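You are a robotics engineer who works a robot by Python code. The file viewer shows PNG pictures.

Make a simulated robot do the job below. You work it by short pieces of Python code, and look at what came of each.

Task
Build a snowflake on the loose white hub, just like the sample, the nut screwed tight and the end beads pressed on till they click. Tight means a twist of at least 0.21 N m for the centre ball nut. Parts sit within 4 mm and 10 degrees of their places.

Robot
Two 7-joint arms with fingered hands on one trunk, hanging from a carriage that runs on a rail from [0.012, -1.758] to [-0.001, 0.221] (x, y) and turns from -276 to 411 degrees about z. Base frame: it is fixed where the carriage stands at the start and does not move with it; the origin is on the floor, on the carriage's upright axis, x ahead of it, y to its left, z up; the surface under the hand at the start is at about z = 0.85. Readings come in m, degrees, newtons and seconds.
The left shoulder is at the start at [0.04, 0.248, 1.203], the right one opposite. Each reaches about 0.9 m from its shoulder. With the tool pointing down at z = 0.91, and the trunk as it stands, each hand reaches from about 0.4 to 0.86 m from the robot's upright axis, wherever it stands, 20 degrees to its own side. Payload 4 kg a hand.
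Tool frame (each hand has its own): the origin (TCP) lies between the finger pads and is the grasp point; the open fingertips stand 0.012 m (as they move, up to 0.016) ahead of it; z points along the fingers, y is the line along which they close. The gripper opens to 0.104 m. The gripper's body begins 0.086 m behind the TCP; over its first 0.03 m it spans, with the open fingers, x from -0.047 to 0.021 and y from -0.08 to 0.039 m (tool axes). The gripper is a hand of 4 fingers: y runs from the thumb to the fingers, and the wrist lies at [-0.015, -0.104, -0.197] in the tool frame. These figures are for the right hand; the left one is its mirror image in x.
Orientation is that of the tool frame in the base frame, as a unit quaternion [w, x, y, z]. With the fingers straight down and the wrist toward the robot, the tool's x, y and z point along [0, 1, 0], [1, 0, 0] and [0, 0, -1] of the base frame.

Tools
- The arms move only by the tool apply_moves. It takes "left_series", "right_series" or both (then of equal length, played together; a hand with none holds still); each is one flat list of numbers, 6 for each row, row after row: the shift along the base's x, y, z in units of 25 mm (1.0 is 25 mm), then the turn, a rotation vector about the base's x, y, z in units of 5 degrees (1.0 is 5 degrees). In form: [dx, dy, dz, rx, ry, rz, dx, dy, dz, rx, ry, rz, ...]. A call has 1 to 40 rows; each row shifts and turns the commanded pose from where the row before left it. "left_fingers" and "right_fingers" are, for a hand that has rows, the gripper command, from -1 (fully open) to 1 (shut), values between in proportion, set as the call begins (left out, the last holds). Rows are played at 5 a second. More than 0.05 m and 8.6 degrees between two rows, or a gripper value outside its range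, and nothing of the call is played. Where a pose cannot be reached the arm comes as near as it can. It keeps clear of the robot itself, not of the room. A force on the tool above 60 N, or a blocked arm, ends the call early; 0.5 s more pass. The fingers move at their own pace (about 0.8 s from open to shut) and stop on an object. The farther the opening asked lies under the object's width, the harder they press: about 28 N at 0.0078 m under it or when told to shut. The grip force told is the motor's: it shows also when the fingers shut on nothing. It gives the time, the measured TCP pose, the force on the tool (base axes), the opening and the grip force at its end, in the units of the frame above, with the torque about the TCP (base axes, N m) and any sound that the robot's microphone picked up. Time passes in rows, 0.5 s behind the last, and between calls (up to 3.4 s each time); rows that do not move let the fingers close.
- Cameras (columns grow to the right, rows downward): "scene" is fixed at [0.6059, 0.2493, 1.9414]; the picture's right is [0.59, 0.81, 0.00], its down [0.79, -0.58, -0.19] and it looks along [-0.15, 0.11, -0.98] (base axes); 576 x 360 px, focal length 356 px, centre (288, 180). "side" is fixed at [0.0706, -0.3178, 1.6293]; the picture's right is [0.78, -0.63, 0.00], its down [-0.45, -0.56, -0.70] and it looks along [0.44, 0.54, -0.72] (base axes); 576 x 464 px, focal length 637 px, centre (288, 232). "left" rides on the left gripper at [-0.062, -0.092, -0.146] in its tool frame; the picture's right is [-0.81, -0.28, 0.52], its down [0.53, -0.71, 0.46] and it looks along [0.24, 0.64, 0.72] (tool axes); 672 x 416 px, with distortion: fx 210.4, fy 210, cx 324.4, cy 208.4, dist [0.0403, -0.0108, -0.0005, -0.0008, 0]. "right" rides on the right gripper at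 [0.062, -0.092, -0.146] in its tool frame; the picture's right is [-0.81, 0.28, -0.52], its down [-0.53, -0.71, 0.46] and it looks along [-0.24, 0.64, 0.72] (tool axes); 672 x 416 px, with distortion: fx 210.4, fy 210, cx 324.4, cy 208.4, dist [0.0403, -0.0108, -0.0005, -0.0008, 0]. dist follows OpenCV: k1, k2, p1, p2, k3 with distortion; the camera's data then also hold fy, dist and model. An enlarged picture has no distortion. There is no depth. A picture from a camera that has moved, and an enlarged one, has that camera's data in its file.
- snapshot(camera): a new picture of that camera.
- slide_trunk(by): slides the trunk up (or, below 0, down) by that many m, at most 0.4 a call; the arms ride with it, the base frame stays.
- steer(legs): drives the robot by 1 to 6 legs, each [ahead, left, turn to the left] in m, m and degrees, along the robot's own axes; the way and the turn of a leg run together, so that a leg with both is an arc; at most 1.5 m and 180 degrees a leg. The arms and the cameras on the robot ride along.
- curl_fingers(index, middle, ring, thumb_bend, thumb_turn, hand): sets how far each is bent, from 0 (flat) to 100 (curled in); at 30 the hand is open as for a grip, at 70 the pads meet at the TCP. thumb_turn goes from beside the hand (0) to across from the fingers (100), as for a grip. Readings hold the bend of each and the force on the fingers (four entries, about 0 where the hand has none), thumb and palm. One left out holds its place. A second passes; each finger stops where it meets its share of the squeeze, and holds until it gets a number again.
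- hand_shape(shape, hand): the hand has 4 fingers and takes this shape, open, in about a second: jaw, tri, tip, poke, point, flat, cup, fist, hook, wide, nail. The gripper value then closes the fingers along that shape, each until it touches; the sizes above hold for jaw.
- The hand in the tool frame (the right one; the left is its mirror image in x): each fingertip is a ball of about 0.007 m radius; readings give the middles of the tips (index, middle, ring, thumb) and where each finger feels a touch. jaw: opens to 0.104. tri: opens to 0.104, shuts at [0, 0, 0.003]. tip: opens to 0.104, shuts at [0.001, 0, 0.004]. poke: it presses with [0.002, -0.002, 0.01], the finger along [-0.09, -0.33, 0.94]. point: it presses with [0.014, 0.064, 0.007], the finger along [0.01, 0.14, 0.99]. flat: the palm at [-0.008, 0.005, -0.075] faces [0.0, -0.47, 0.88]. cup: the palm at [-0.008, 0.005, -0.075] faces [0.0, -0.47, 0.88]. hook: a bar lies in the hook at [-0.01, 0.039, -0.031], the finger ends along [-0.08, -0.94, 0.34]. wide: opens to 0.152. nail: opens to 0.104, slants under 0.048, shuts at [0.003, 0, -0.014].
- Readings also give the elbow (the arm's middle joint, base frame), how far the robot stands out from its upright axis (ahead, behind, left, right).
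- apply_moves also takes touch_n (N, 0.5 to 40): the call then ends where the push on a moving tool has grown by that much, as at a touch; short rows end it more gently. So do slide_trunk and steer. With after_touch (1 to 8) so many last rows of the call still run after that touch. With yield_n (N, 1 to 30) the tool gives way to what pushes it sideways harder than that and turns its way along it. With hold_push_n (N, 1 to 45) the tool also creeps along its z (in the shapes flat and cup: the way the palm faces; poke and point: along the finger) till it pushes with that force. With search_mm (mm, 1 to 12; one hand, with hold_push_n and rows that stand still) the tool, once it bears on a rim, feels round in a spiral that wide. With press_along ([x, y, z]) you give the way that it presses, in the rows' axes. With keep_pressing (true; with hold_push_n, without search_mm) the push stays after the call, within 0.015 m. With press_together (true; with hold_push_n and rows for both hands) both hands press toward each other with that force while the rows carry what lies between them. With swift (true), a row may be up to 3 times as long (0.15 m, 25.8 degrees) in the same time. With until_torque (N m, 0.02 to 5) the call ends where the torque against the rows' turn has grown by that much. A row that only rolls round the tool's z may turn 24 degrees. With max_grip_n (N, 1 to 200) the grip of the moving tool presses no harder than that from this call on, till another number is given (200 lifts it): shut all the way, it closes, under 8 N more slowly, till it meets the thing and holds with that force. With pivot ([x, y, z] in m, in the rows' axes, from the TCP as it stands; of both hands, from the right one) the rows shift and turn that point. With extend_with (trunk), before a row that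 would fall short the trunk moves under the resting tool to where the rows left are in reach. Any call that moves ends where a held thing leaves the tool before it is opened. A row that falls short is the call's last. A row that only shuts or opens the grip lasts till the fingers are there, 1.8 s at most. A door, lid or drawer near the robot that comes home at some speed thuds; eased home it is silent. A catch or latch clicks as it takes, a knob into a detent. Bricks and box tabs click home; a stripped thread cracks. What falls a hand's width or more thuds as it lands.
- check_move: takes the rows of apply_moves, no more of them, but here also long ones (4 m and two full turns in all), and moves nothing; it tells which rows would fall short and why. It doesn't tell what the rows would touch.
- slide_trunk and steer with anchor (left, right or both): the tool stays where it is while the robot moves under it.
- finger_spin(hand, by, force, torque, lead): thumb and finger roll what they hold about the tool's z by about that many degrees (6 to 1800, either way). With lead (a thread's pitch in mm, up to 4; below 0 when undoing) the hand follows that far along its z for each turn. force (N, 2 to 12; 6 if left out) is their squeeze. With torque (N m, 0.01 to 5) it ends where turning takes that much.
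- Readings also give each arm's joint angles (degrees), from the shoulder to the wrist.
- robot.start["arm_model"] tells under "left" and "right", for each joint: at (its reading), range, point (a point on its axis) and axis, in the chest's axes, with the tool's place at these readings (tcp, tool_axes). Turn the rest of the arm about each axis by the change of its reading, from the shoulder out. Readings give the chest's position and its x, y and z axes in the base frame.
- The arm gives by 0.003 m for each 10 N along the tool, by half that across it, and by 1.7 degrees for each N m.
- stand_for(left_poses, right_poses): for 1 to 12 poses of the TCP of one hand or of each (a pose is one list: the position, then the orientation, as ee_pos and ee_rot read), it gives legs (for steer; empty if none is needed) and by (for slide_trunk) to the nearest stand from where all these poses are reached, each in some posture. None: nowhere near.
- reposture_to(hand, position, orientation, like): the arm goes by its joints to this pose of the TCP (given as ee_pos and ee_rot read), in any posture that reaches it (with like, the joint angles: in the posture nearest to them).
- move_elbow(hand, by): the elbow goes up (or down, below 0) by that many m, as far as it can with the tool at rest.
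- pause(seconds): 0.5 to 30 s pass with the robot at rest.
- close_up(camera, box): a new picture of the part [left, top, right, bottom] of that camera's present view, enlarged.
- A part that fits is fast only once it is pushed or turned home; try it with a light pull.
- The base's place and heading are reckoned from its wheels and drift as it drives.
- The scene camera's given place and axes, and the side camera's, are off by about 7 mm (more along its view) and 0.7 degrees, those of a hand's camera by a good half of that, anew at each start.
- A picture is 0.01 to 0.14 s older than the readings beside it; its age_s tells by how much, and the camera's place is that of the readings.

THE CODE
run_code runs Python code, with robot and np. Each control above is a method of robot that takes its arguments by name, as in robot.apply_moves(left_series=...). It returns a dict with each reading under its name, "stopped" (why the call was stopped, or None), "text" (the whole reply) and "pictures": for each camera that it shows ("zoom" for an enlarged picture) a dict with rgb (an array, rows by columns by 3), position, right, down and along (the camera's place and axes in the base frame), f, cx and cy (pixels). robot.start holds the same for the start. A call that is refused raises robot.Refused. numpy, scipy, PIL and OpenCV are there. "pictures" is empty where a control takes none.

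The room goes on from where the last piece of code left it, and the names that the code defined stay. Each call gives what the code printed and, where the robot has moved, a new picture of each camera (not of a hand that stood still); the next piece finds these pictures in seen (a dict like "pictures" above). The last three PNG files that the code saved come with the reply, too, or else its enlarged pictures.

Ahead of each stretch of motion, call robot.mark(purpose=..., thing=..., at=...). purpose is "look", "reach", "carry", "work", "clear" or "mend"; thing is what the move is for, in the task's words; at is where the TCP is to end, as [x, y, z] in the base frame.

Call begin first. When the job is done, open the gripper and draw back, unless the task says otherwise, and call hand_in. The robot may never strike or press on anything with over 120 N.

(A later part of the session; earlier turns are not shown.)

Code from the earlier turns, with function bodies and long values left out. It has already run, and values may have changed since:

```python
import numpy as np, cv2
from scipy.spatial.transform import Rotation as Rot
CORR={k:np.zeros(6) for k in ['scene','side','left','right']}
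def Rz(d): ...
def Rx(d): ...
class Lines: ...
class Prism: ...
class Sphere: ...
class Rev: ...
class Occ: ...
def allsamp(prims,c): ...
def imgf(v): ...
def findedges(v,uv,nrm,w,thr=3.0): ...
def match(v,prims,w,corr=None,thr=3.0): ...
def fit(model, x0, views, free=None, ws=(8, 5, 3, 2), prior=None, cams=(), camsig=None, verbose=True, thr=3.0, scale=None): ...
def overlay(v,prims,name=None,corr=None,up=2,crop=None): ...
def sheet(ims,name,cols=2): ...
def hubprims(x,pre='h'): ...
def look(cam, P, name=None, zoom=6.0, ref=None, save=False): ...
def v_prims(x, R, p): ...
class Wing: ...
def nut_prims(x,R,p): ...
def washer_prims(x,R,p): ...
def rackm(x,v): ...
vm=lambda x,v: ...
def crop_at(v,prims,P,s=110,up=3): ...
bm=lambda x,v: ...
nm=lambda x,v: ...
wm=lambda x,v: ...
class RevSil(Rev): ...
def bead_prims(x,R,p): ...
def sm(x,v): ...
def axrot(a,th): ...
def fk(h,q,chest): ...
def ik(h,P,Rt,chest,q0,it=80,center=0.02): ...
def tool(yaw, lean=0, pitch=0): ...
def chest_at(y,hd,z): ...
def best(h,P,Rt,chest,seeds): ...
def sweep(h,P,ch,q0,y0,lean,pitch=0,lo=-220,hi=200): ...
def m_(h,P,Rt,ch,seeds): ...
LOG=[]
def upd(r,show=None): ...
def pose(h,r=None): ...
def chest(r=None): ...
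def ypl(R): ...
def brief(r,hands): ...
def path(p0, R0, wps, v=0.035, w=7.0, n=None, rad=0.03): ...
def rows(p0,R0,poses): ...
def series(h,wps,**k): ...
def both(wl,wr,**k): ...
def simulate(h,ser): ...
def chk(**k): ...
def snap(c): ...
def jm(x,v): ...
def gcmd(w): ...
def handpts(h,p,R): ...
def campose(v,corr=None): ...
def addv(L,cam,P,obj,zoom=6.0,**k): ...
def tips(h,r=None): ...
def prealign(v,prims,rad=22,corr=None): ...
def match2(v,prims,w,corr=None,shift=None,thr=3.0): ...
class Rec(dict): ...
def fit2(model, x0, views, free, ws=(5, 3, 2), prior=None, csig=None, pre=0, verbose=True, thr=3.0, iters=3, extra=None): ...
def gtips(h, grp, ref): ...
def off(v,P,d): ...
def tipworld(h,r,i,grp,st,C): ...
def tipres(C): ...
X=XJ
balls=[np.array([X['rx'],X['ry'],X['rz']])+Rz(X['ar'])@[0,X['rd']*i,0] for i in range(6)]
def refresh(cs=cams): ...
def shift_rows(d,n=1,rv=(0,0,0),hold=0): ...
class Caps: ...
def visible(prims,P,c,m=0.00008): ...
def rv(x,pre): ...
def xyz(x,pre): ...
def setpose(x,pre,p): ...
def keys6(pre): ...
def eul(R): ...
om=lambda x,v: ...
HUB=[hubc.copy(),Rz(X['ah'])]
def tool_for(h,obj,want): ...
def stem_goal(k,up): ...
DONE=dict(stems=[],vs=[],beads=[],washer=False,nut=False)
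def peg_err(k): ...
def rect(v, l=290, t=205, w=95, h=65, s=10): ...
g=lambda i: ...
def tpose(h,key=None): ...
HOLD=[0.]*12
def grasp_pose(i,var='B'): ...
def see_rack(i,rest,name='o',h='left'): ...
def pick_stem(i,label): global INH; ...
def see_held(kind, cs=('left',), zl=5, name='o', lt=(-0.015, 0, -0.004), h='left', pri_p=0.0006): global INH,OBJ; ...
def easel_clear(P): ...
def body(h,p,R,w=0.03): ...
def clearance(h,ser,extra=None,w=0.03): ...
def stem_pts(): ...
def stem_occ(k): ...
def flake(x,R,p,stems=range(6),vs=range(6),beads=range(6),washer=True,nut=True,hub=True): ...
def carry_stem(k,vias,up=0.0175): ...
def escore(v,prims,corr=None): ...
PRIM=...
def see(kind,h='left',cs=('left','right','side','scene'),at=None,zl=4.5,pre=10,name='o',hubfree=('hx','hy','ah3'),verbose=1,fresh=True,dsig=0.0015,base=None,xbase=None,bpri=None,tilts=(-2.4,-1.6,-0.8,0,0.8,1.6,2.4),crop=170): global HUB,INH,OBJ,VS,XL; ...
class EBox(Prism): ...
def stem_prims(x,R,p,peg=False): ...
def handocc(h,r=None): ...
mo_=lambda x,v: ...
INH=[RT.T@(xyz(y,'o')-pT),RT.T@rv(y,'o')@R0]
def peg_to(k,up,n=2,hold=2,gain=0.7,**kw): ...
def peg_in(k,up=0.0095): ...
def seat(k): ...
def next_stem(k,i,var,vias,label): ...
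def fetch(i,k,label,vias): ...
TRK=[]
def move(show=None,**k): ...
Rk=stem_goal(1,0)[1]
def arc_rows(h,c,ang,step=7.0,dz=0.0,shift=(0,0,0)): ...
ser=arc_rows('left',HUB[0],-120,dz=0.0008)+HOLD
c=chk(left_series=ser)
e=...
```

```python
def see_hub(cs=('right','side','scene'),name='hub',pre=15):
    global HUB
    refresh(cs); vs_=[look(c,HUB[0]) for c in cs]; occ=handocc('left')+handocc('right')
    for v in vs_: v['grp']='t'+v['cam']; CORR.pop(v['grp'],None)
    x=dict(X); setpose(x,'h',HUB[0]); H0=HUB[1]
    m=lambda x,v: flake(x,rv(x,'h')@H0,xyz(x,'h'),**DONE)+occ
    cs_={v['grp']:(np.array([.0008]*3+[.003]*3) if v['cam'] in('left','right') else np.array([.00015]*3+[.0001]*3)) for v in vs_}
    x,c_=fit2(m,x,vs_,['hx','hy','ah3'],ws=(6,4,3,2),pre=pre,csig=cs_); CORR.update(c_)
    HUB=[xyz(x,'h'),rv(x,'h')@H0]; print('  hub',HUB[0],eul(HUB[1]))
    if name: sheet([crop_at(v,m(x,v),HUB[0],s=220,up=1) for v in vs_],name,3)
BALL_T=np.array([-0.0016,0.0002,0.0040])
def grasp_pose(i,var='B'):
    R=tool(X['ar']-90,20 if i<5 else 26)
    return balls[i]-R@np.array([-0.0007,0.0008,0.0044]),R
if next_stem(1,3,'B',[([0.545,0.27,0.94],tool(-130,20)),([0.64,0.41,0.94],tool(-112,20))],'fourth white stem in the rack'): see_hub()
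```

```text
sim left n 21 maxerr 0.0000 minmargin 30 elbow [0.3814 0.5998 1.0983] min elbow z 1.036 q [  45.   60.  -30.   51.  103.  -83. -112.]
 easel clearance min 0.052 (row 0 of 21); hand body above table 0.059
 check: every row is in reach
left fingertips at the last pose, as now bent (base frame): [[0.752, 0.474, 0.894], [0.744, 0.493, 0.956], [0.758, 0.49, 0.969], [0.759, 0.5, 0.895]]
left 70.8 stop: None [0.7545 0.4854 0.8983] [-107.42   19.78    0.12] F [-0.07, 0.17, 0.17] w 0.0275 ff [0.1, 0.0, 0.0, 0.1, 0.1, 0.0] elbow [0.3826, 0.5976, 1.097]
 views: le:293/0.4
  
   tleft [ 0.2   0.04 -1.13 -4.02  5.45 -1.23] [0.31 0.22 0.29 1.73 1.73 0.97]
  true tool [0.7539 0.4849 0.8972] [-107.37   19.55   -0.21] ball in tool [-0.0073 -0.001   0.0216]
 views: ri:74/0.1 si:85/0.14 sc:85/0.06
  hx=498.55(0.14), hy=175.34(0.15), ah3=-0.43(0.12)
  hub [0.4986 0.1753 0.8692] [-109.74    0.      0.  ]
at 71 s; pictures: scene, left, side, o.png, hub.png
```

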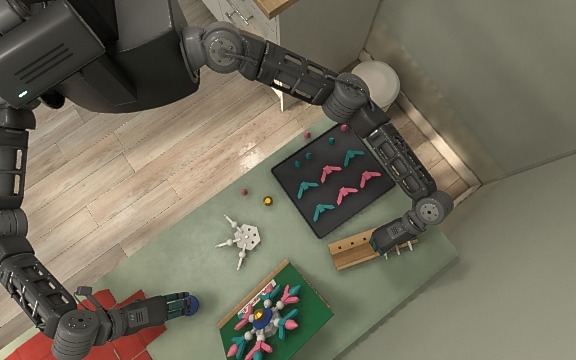

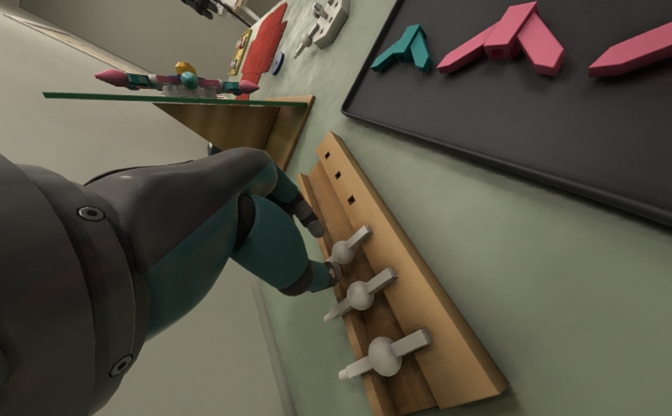

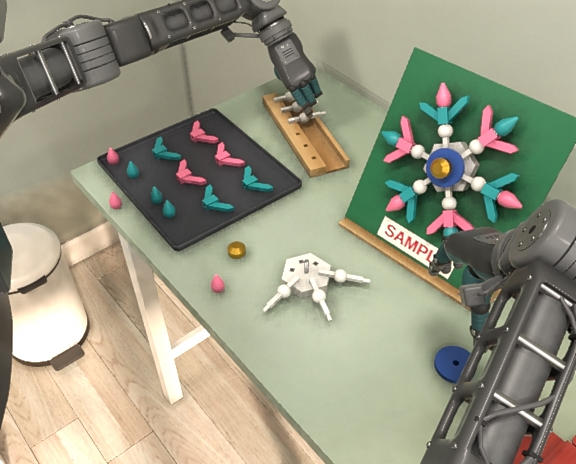

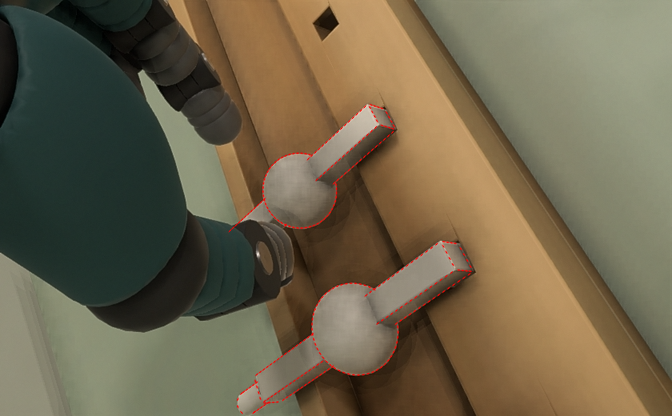

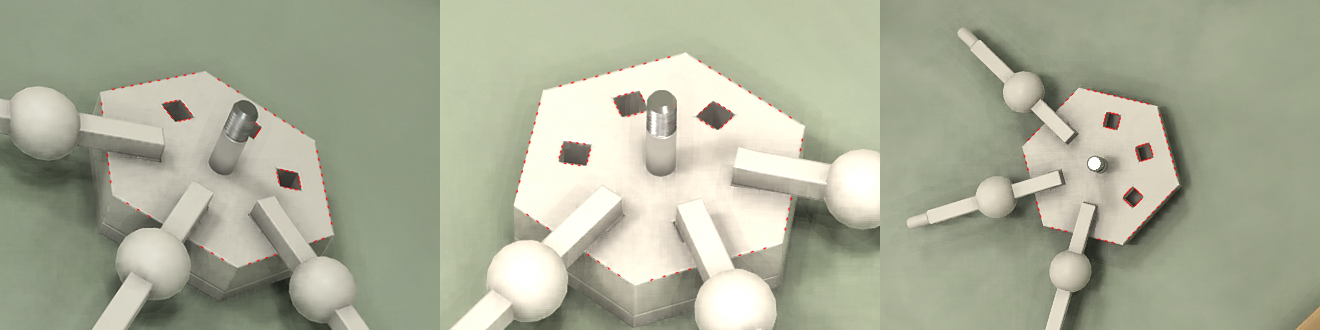

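```python
def fetch(i,k,label,vias):
    if not pick_stem(i,label): return False
    robot.mark(purpose='carry',thing=label.replace(' in the rack',''),at=[float(a) for a in stem_goal(k,0)[0]])
    r=move(left_series=shift_rows([0,0,0.006])+shift_rows([0,0,0.024],2,hold=1))
    see_held('stem',name=None,pri_p=0.0003)
    ser,ok=carry_stem(k,vias,up=0.0185)
    if ok:
        r=move(left_series=ser)
        x=see('stem',cs=('left','right','side'),at=HUB[0]+HUB[1]@Rz(60*k)@[0.04,0,0.01]); peg_err(k)
    return ok
fetch(3,2,'fourth white stem in the rack',[([0.61,0.37,0.94],tool(-95,20)),([0.553,0.26,0.935],None)])
for t in TRK: print(t)
```

```text
left 72.6 stop: None [0.7562 0.4887 0.8797] [-107.42   19.78    0.12] F [-0.1, 0.4, -0.8] w 0.0275 ff [0.0, 0.0, 0.0, 0.1, 0.0, 0.0] elbow [0.3849, 0.5923, 1.0977]
left 73.9 stop: None [0.7562 0.4886 0.8799] [-107.42   19.78    0.12] F [0.32, -0.27, -0.07] w 0.0163 ff [11.0, 0.1, 0.1, 0.1, 10.7, 0.0] elbow [0.3849, 0.5923, 1.0977]
left 74.9 stop: None [0.754  0.4883 0.911 ] [-107.44   19.88    0.26] F [-0.4, 0.1, 0.6] w 0.0161 ff [10.0, 0.0, 0.1, 0.0, 9.9, 0.1] elbow [0.3835, 0.5992, 1.106]
 views: le:104/0.43
  ox=752.53(0.10), oy=489.00(0.16), oz=904.99(0.16), ao1=2.70(0.31), ao2=1.37(0.53), ao3=3.15(0.40)
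  held: in tool [-0.0036 -0.0002  0.0051] ypr [-14.09   1.72   2.67]
 sim left n 18 maxerr 0.0000 minmargin 16 elbow [0.3367 0.6089 1.0407] min elbow z 1.041 q [ 23.  58. -34. 122.  50. -56. -17.]
 easel clearance min 0.050 (row 15 of 18); hand body above table 0.064
 check: every row is in reach
left fingertips at the last pose, as now bent (base frame): [[0.557, 0.171, 0.893], [0.54, 0.189, 0.954], [0.553, 0.193, 0.965], [0.554, 0.2, 0.894]]
left 78.6 stop: None [0.5542 0.183  0.8968] [-82.13  21.77  -2.69] F [0.26, 0.16, -0.36] w 0.016 ff [9.8, 0.0, 0.0, 0.0, 9.9, 0.0] elbow [0.3432, 0.6115, 1.0484]
 views: le:123/0.33 ri:131/0.21 si:132/0.25
  ox=553.96(0.22), oy=182.46(0.23), oz=889.98(0.14), ao1=-1.38(0.38), ao2=-0.45(0.22), ao3=4.21(0.18), odep=0.42(0.60), hx=498.44(0.20), hy=175.29(0.21), ah3=0.07(0.12)
  search 0.6 mm 2.4 deg (score 2.16 vs mean 1.70); hub [0.4984 0.1753 0.8692] [-109.68    0.      0.  ] in tool [-0.0041 -0.0002  0.0059]
  peg foot off (mm; out, side, up from seated): [ 2.67 -5.42 17.14] ypr [ 4.01 -0.24 -1.62]
('left', 55.7, None, array([0.5266, 0.2263, 0.8946]))
('left', 57.1, None, array([0.5263, 0.2277, 0.8949]))
('left', 58.0, None, array([0.5263, 0.2279, 0.8948]))
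('left', 59.4, None, array([0.5259, 0.2288, 0.8953]))
('left', 60.8, None, array([0.5273, 0.228 , 0.8955]))
('left', 65.1, None, array([0.5257, 0.2269, 0.8959]))
('left', 70.8, None, array([0.5263, 0.2256, 0.8953]))
('left', 72.6, None, array([0.5272, 0.228 , 0.8952]))
('left', 73.9, None, array([0.5272, 0.2279, 0.8954]))
('left', 74.9, None, array([0.525 , 0.2276, 0.8965]))
('left', 78.6, None, array([0.5267, 0.2255, 0.896 ]))
at 79 s; pictures: scene, left, side, o.png
```

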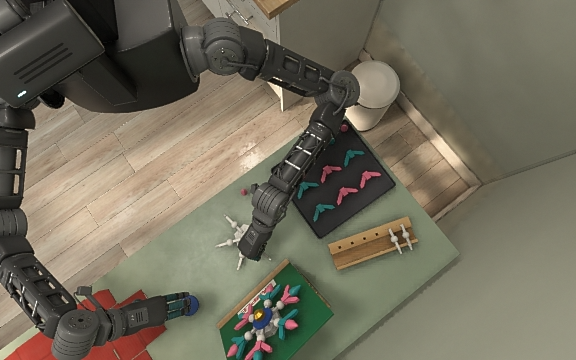

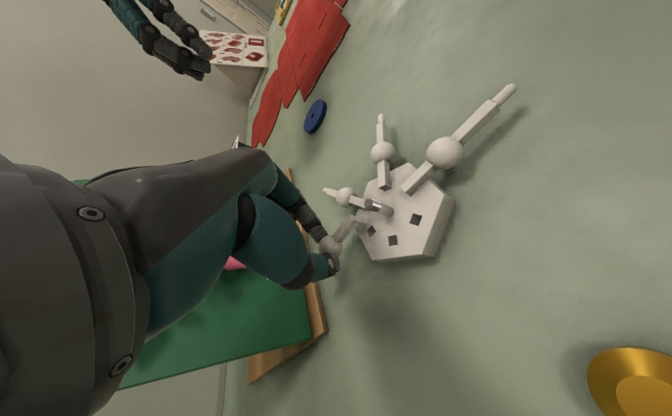

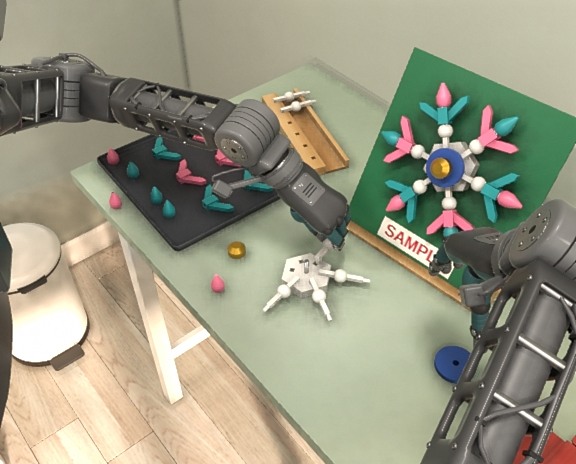

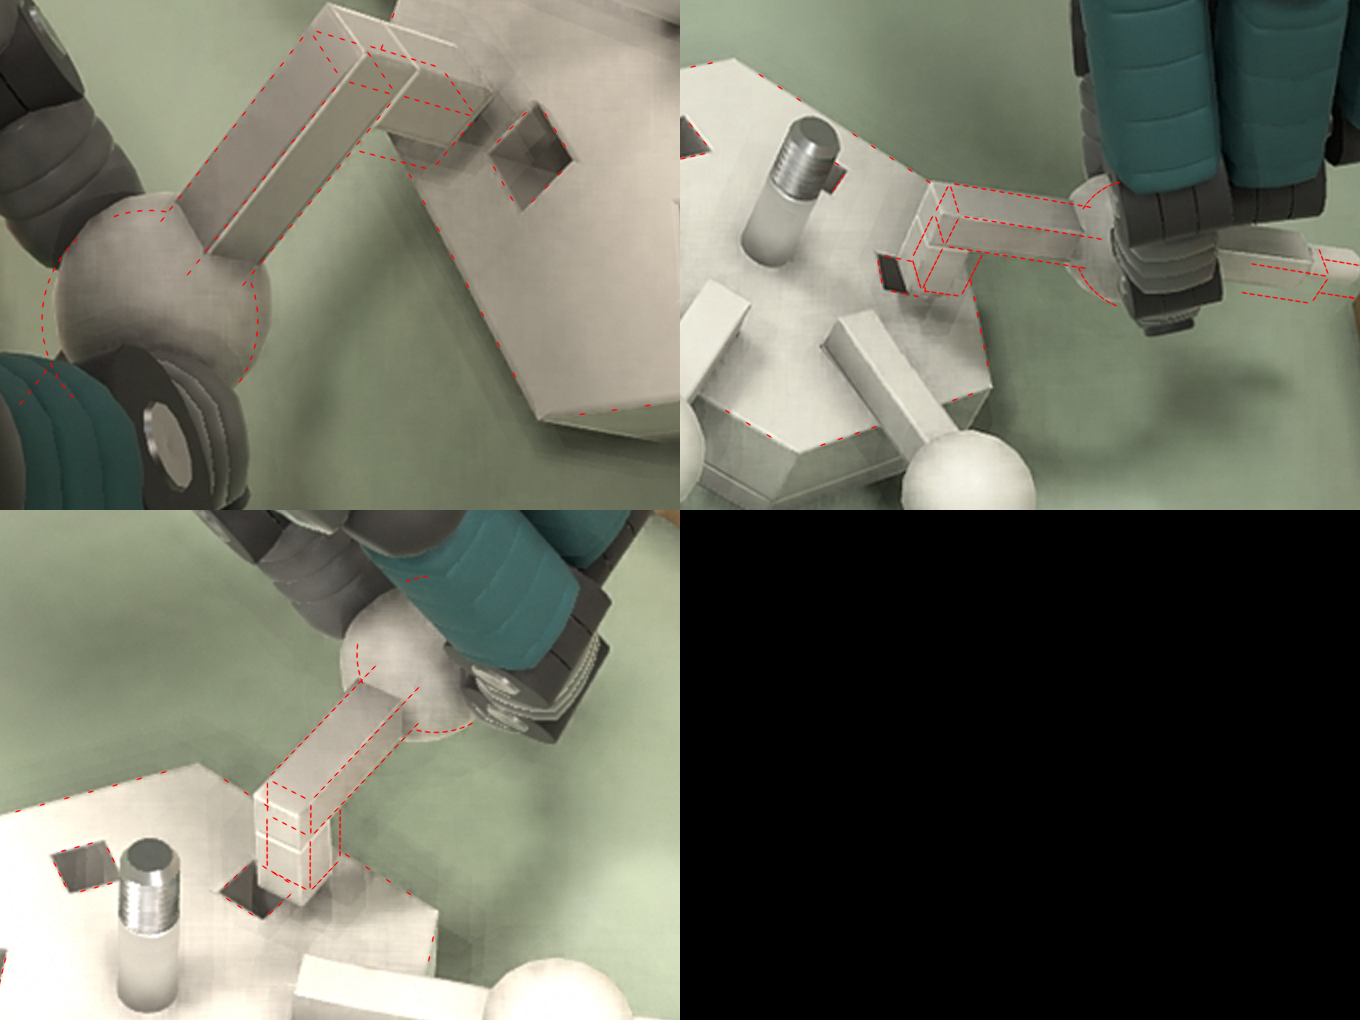

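```python
for r_ in LOG[-3:]: print(r_['t'],r_.get('left_touch'),r_['left_fingertips'][0],r_['left_fingertips'][3])
def coarse(kind,v,h='left',rots=((0,0,0),),rad=26):
    # best start for the held part in the hand's own view
    global INH
    p,R=tpose(h); o0=[p+R@INH[0],R@INH[1]]; occ=handocc(h); out=[]
    for e in rots:
        R0=o0[1]@Rot.from_euler('ZYX',e,degrees=True).as_matrix(); x=dict(X); setpose(x,'o',o0[0])
        m=lambda x,v:PRIM[kind](x,rv(x,'o')@R0,xyz(x,'o'))+occ
        pri={'ao%d'%i:(0,3.0) for i in (1,2,3)}
        c,Rc=campose(v); sh=prealign(v,m(x,v),rad); d=np.linalg.norm(o0[0]-c); p1=o0[0]+Rc@np.r_[sh,0]/v['f']*((o0[0]-c)@Rc[:,2]); setpose(x,'o',p1)
        pri.update({'o'+a:(p1[j],0.0005) for j,a in enumerate('xyz')})
        x,_=fit2(m,x,[v],keys6('o'),ws=(6,4,2.5),prior=pri,verbose=0)
        s,n=escore(v,m(x,v)); out.append((s/max(n,1),xyz(x,'o'),rv(x,'o')@R0))
    s,po,Ro=max(out,key=lambda o:o[0]); INH=[R.T@(po-p),R.T@Ro]; print('  coarse',np.round([o[0] for o in out],2),INH[0],eul(Ro))
coarse('stem',VS[0],rots=[(a,0,0) for a in (-4,0,4)])
x=see('stem',at=HUB[0]+HUB[1]@Rz(120)@[0.04,0,0.01],fresh=False); e=peg_err(2)
```

```text
73.9 [[-0.0019, 0.0098, 0.0046], None, None, [-0.0016, -0.0096, 0.0028]] [-0.0012, 0.0148, 0.0044] [0.0001, -0.0143, 0.002]
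74.9 [[-0.0012, 0.009, 0.0054], None, None, [-0.0019, -0.0103, 0.003]] [-0.0012, 0.0148, 0.0044] [0.0001, -0.0143, 0.002]
78.6 [[-0.0025, 0.0086, 0.005], None, None, [-0.0034, -0.0095, 0.0037]] [-0.0012, 0.0148, 0.0044] [-0.0023, -0.0146, 0.0024]
  coarse [3.81 3.93 3.89] [-0.0063  0.0003  0.0053] [16.17 -2.14 -1.71]
 views: le:182/0.37 ri:201/0.35 si:185/0.34
  ox=550.98(0.21), oy=182.15(0.22), oz=890.41(0.11), ao1=-0.84(0.29), ao2=0.54(0.15), ao3=-0.53(0.12), odep=-0.58(0.52), hx=498.43(0.20), hy=175.24(0.21), ah3=-0.00(0.12)
  search -1.0 mm -0.8 deg (score 3.65 vs mean 1.94); hub [0.4984 0.1752 0.8692] [-109.68    0.      0.  ] in tool [-0.0067 -0.0003  0.0045]
  peg foot off (mm; out, side, up from seated): [ 0.05 -6.01 16.99] ypr [ 5.35 -1.34 -2.41]
at 79 s; pictures: o.png
```

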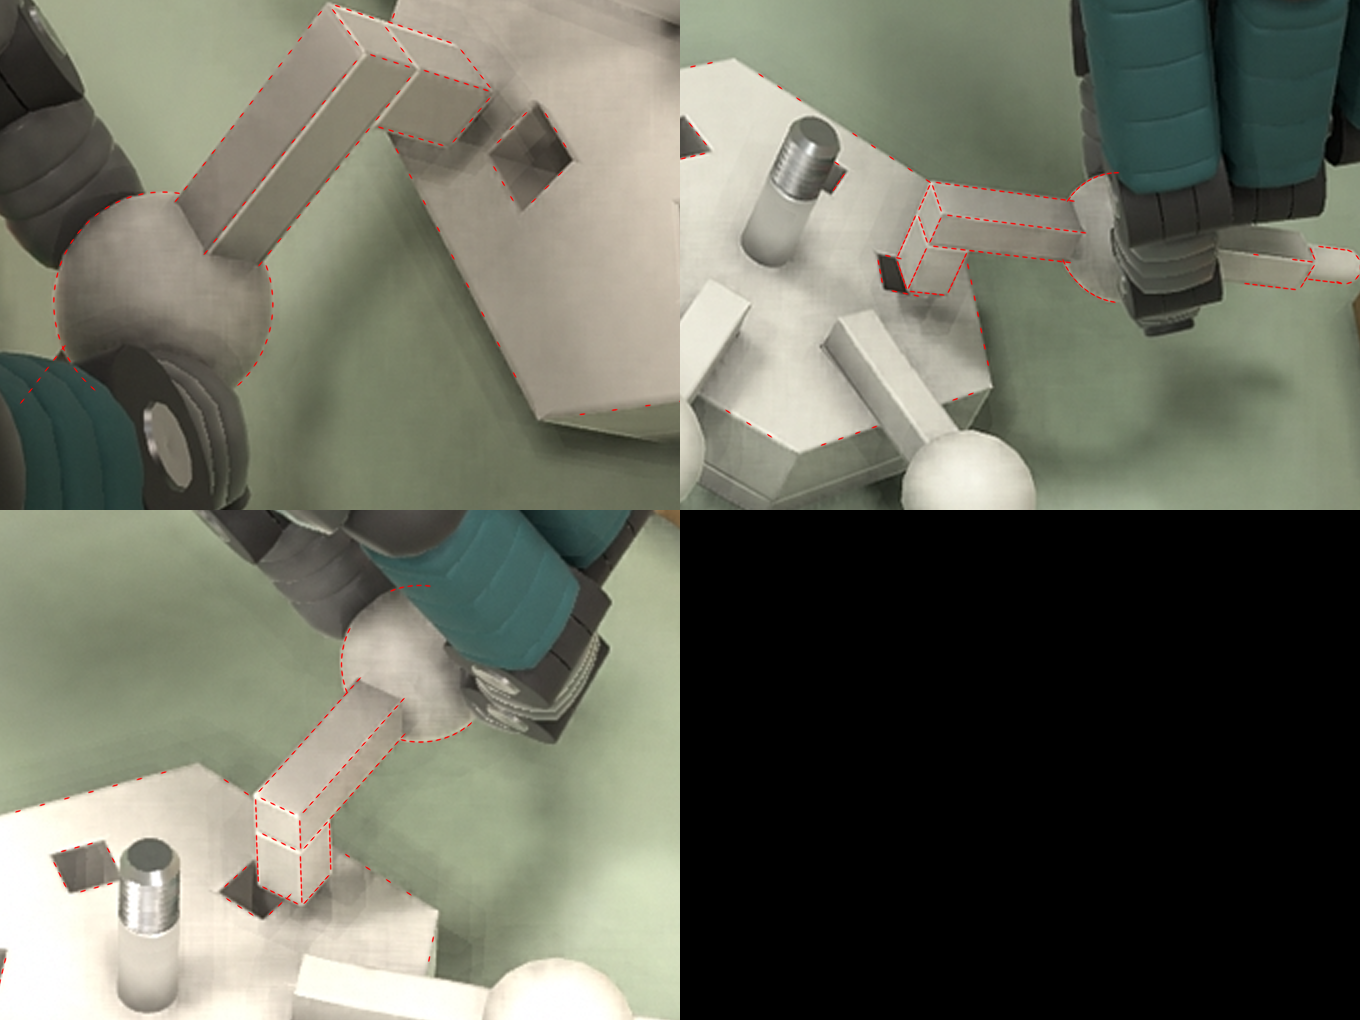

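```python
r=peg_to(2,0.0135,gain=1.0,hold=1,max_grip_n=4)
print(r.get('left_touch'),r['left_fingertips'][0],r['left_fingertips'][3])
at=HUB[0]+HUB[1]@Rz(120)@[0.04,0,0.01]
refresh(['left']); v=look('left',at,zoom=4.5); CORR.pop('tleft',None); coarse('stem',v,rots=[(a,0,0) for a in (-4,0,4)])
x=see('stem',cs=('left','right','side'),at=at); e=peg_err(2)
```

```text
peg foot off (mm; out, side, up from seated): [ 0.05 -6.01 16.99] ypr [ 5.35 -1.34 -2.41]
left 79.7 stop: None [0.5543 0.1864 0.8929] [-88.2   19.92  -0.32] F [0.2, 0.0, -0.1] w 0.0141 ff [3.6, 0.1, 0.0, 0.1, 3.7, 0.1] elbow [0.3484, 0.608, 1.0531]
[[-0.0018, 0.0097, 0.0048], None, None, [-0.0019, -0.01, 0.0034]] [-0.0012, 0.0148, 0.0044] [-0.0004, -0.0148, 0.003]
  coarse [3.73 3.73 2.68] [-0.0057 -0.0019  0.0056] [ 9.34 -1.09  0.09]
 views: le:180/0.29 ri:210/0.28 si:189/0.32
  ox=551.90(0.21), oy=186.85(0.22), oz=885.80(0.11), ao1=-0.47(0.27), ao2=0.36(0.14), ao3=-0.39(0.12), odep=-0.87(0.48), hx=498.49(0.20), hy=175.29(0.21), ah3=-0.03(0.12)
  search 0.6 mm -0.8 deg (score 3.53 vs mean 1.87); hub [0.4985 0.1753 0.8692] [-109.71    0.      0.  ] in tool [-0.0056 -0.0015  0.0062]
  peg foot off (mm; out, side, up from seated): [ 1.4   2.47 12.7 ] ypr [-1.37 -0.7  -0.36]
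at 80 s; pictures: scene, left, side, o.png
```

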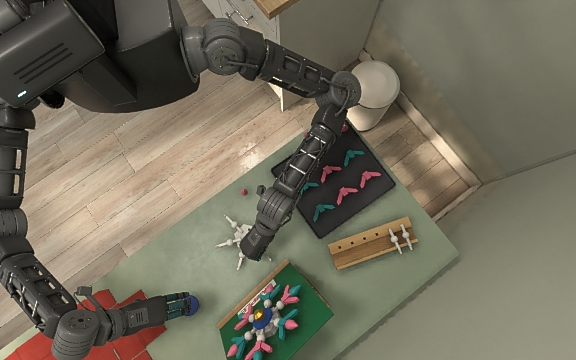

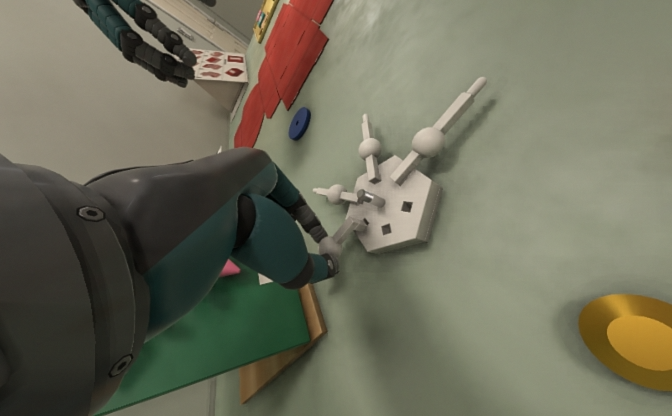

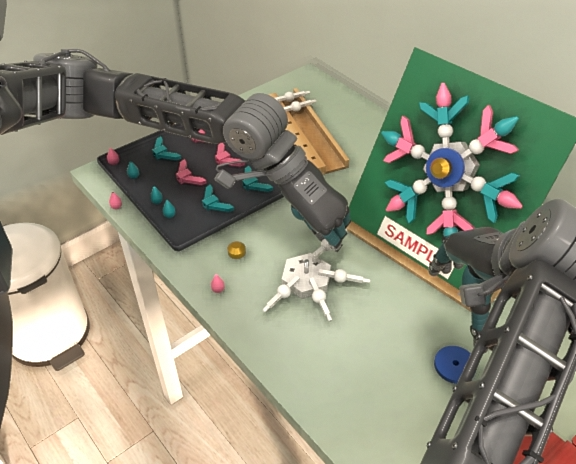

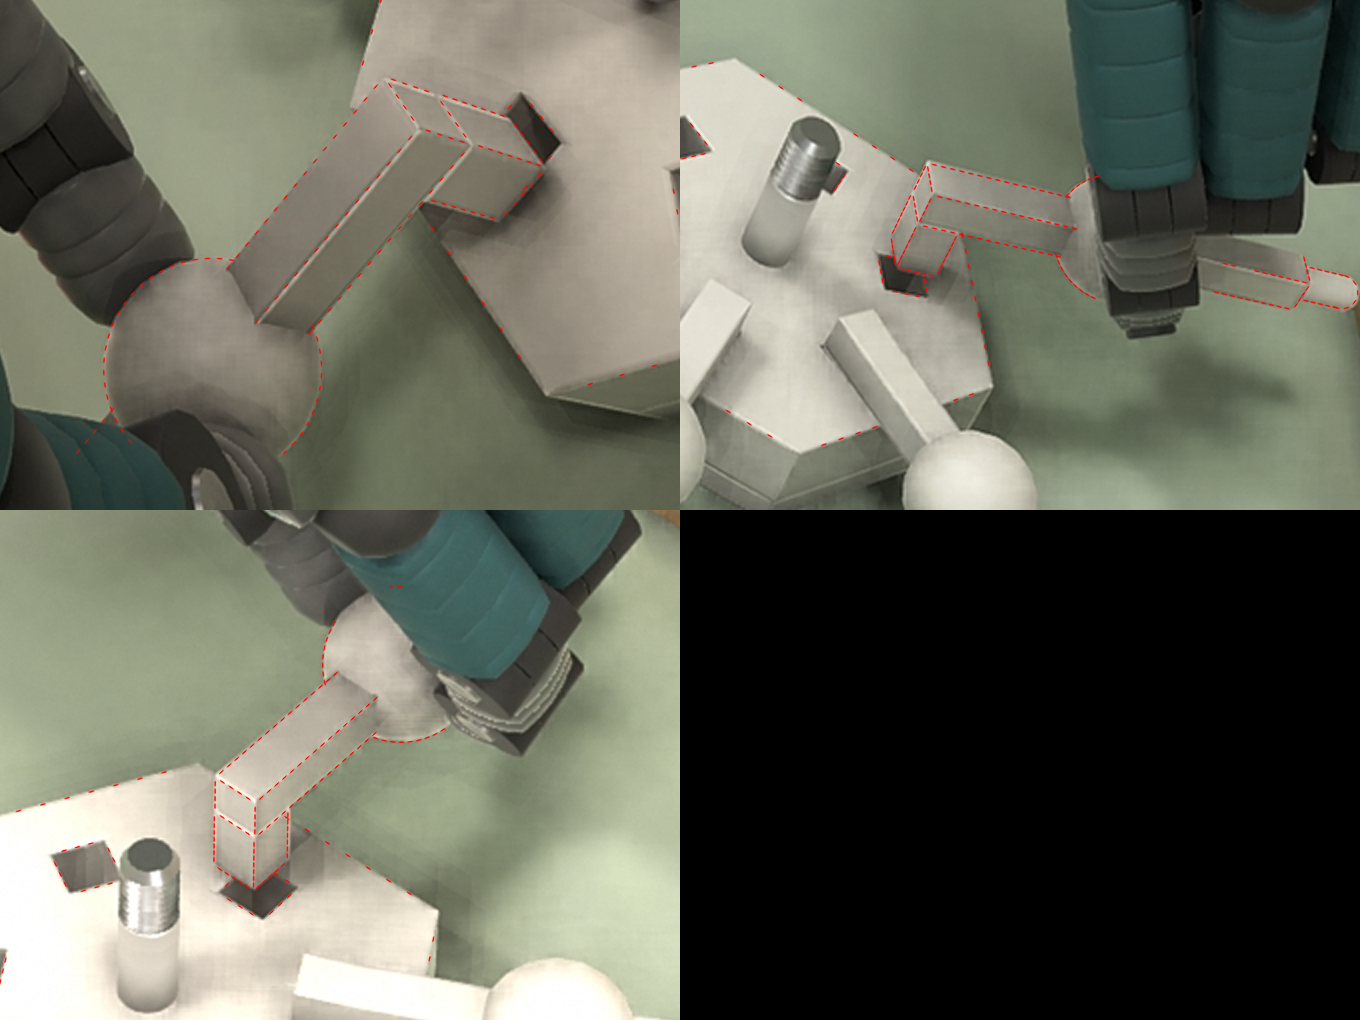

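```python
Rk=stem_goal(2,0)[1]
r=move(left_series=shift_rows(Rk@[-0.0013,-0.0021,-0.0006],1,hold=2))
x=see('stem',cs=('left','right','side'),at=at,verbose=0); e=peg_err(2)
```

```text
left 80.4 stop: None [0.5532 0.1858 0.8915] [-88.2   19.92  -0.32] F [-0.18, -0.2, -0.15] w 0.0148 ff [3.5, 0.0, 0.1, 0.1, 3.6, 0.1] elbow [0.3482, 0.6077, 1.0554]
  search -0.4 mm -0.8 deg (score 3.56 vs mean 1.96); hub [0.4985 0.1753 0.8692] [-109.65    0.      0.  ] in tool [-0.0055 -0.0006  0.0049]
  peg foot off (mm; out, side, up from seated): [-0.46  0.97 11.9 ] ypr [-1.7  -0.56 -1.2 ]
at 80 s; pictures: scene, side, o.png
```

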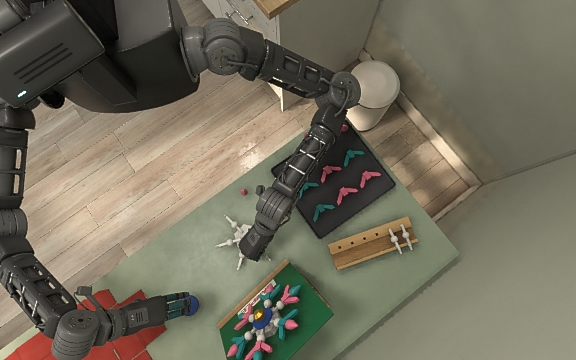

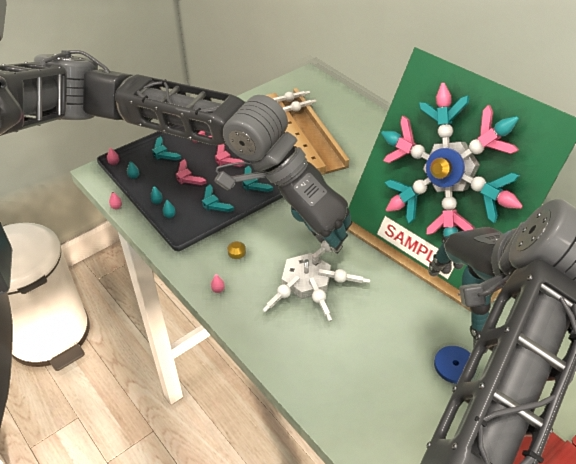

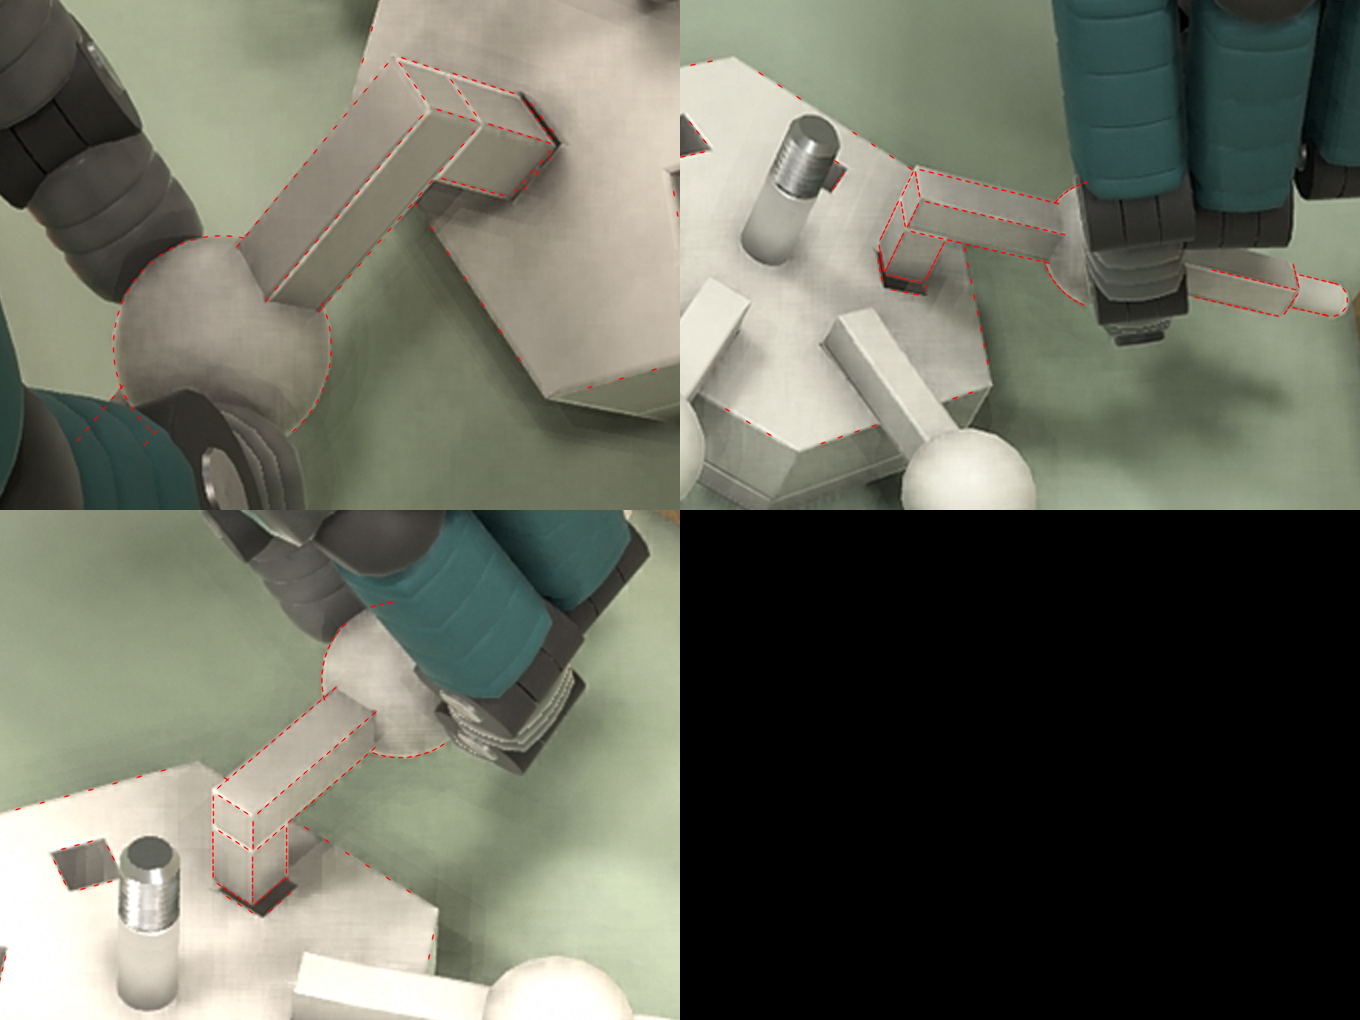

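```python
r=peg_in(2,0.0097)
x=see('stem',cs=('left','right','side'),at=at,verbose=0); e=peg_err(2)
if e[2]<0.0101: e=seat(2)
```

```text
peg foot off (mm; out, side, up from seated): [-0.46  0.97 11.9 ] ypr [-1.7  -0.56 -1.2 ]
left 81.8 stop: None [0.5544 0.1837 0.8899] [-88.32  19.92  -0.3 ] F [-0.4, 0.26, -0.28] w 0.0148 ff [3.5, 0.1, 0.1, 0.0, 3.6, 0.0] elbow [0.3506, 0.6042, 1.0514]
  search 0.0 mm -1.6 deg (score 3.55 vs mean 1.96); hub [0.4985 0.1753 0.8692] [-109.66    0.      0.  ] in tool [-0.0049 -0.0017  0.0056]
  peg foot off (mm; out, side, up from seated): [ 0.22 -1.02 10.92] ypr [-2.49  1.73 -3.66]
at 82 s; pictures: scene, side, o.png
```

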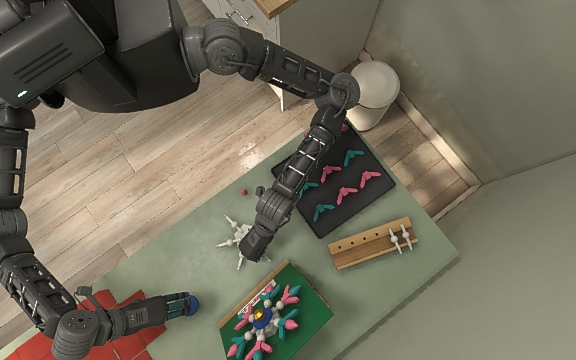

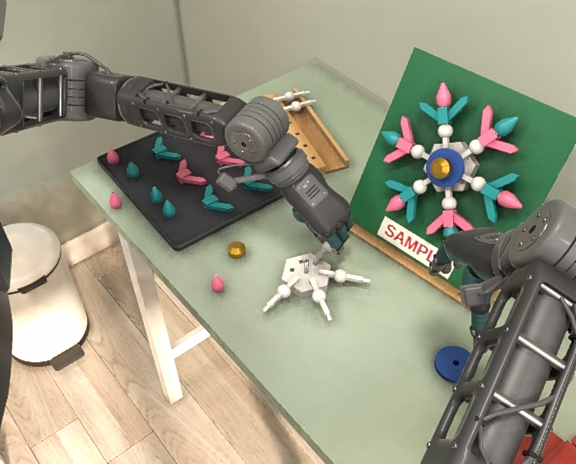

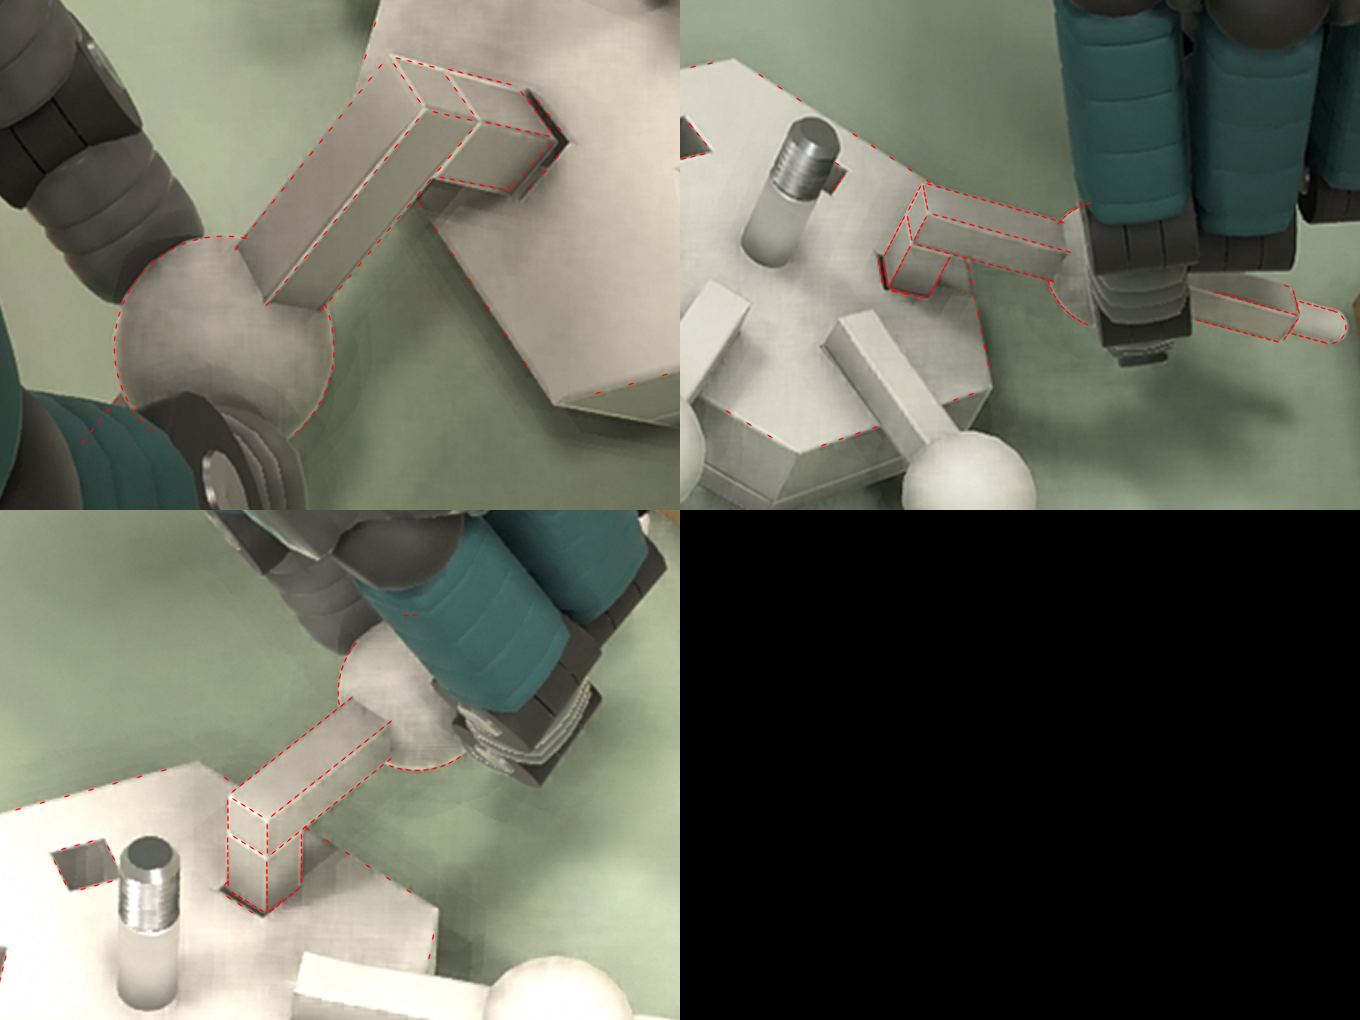

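```python
r=move(left_series=shift_rows(Rk@[-0.0002,0.0011,-0.0002],3,hold=2))
x=see('stem',cs=('left','right','side'),at=at,verbose=0); e=peg_err(2)
```

```text
left 82.9 stop: None [0.5545 0.185  0.889 ] [-88.2   19.92  -0.32] F [-0.22, 0.2, 0.28] w 0.0148 ff [3.4, 0.0, 0.1, 0.1, 3.5, 0.1] elbow [0.347, 0.6073, 1.0517]
  search -0.6 mm 0.0 deg (score 3.42 vs mean 1.97); hub [0.4985 0.1754 0.8692] [-109.6    0.     0. ] in tool [-0.0042 -0.0004  0.0039]
  peg foot off (mm; out, side, up from seated): [ 0.86 -0.02 10.99] ypr [-2.28  1.85 -1.27]
at 83 s; pictures: scene, side, o.png
```

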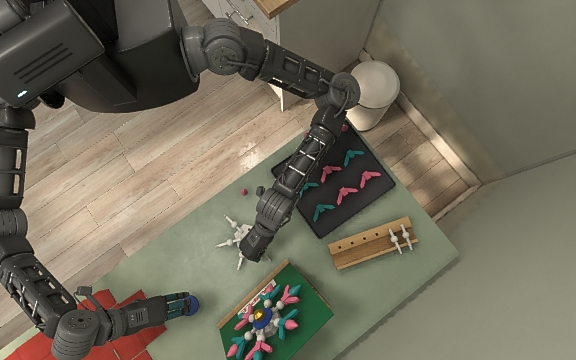

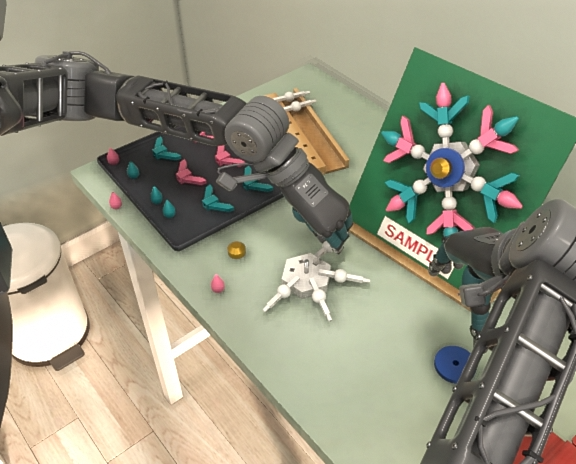

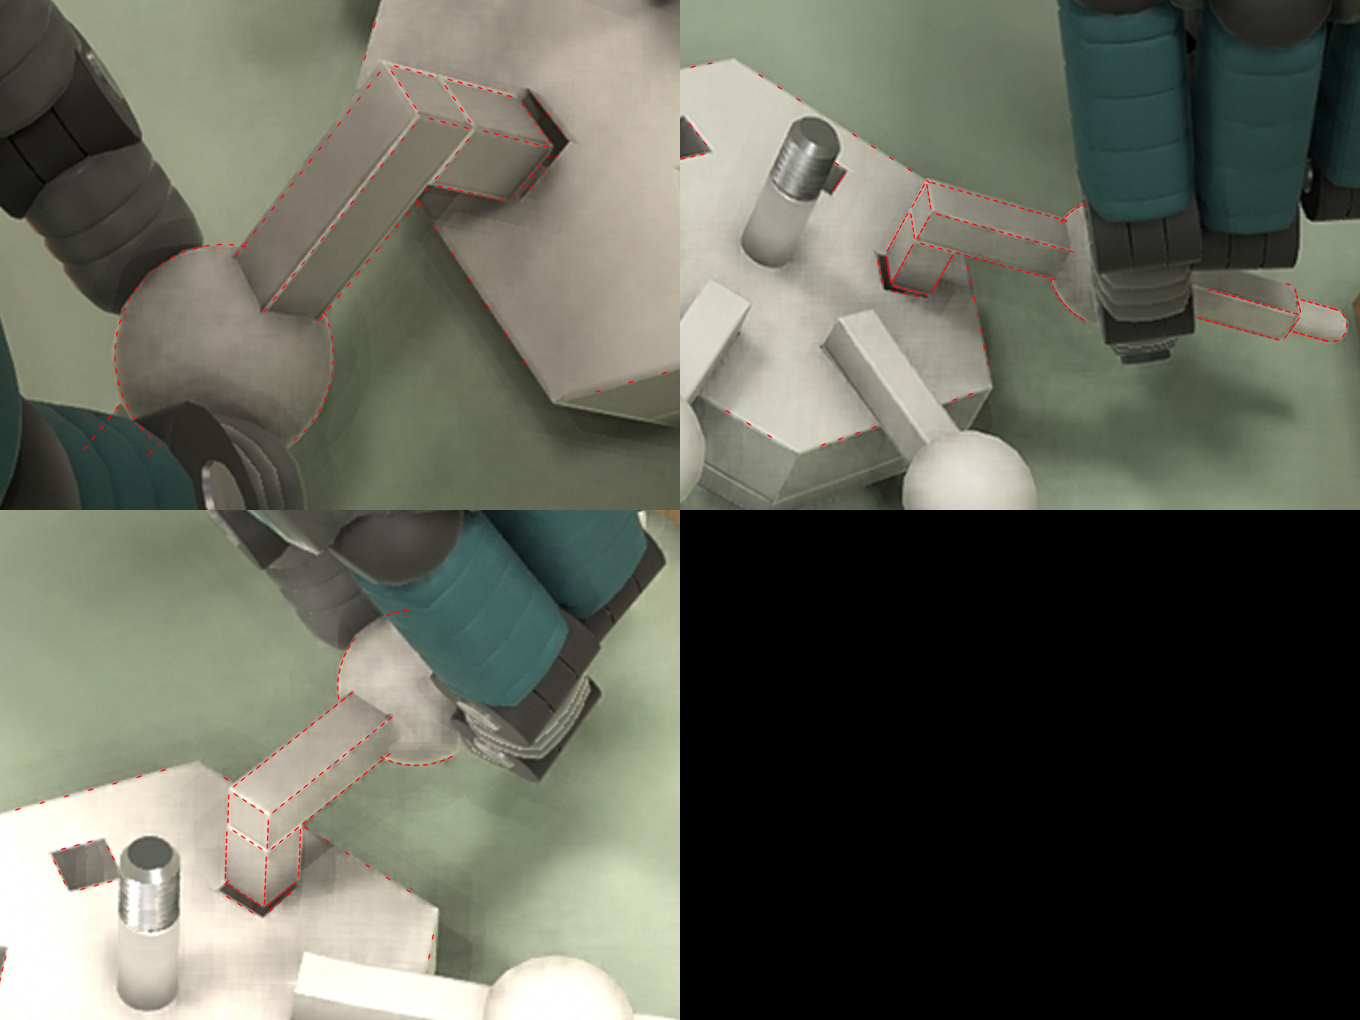

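```python
r=move(left_series=shift_rows(Rk@[-0.0010,0,-0.0003],2)+shift_rows([0,0,-0.0008],1,hold=2))
x=see('stem',cs=('left','right','side'),at=at,verbose=0); e=peg_err(2)
if e[2]<0.0101: e=seat(2)
```

```text
left 84.0 stop: None [0.554  0.1835 0.888 ] [-88.2   19.92  -0.32] F [0.4, -0.45, 0.19] w 0.0148 ff [3.4, 0.0, 0.1, 0.0, 3.6, 0.1] elbow [0.3485, 0.6043, 1.0528]
  search 0.8 mm 0.0 deg (score 3.53 vs mean 1.94); hub [0.4985 0.1752 0.8692] [-109.73    0.      0.  ] in tool [-0.0052 -0.0006  0.0055]
  peg foot off (mm; out, side, up from seated): [-0.21 -0.14  8.5 ] ypr [-1.84 -0.17 -1.36]
  peg foot off (mm; out, side, up from seated): [-0.21 -0.14  8.5 ] ypr [-1.84 -0.17 -1.36]
left 85.2 stop: None [0.5535 0.185  0.8803] [-88.2   19.92  -0.32] F [0.4, -0.1, -0.5] w 0.0147 ff [3.0, 0.0, 0.0, 0.0, 3.0, 0.0] elbow [0.3471, 0.6066, 1.049]
  search 0.6 mm 0.0 deg (score 3.83 vs mean 2.02); hub [0.4976 0.1754 0.8692] [-110.38    0.      0.  ] in tool [-0.0055  0.0008  0.0053]
  peg foot off (mm; out, side, up from seated): [-0.35 -0.36  2.57] ypr [-0.28  3.37 -0.82]
at 85 s; pictures: scene, left, side, o.png, seat.png
```

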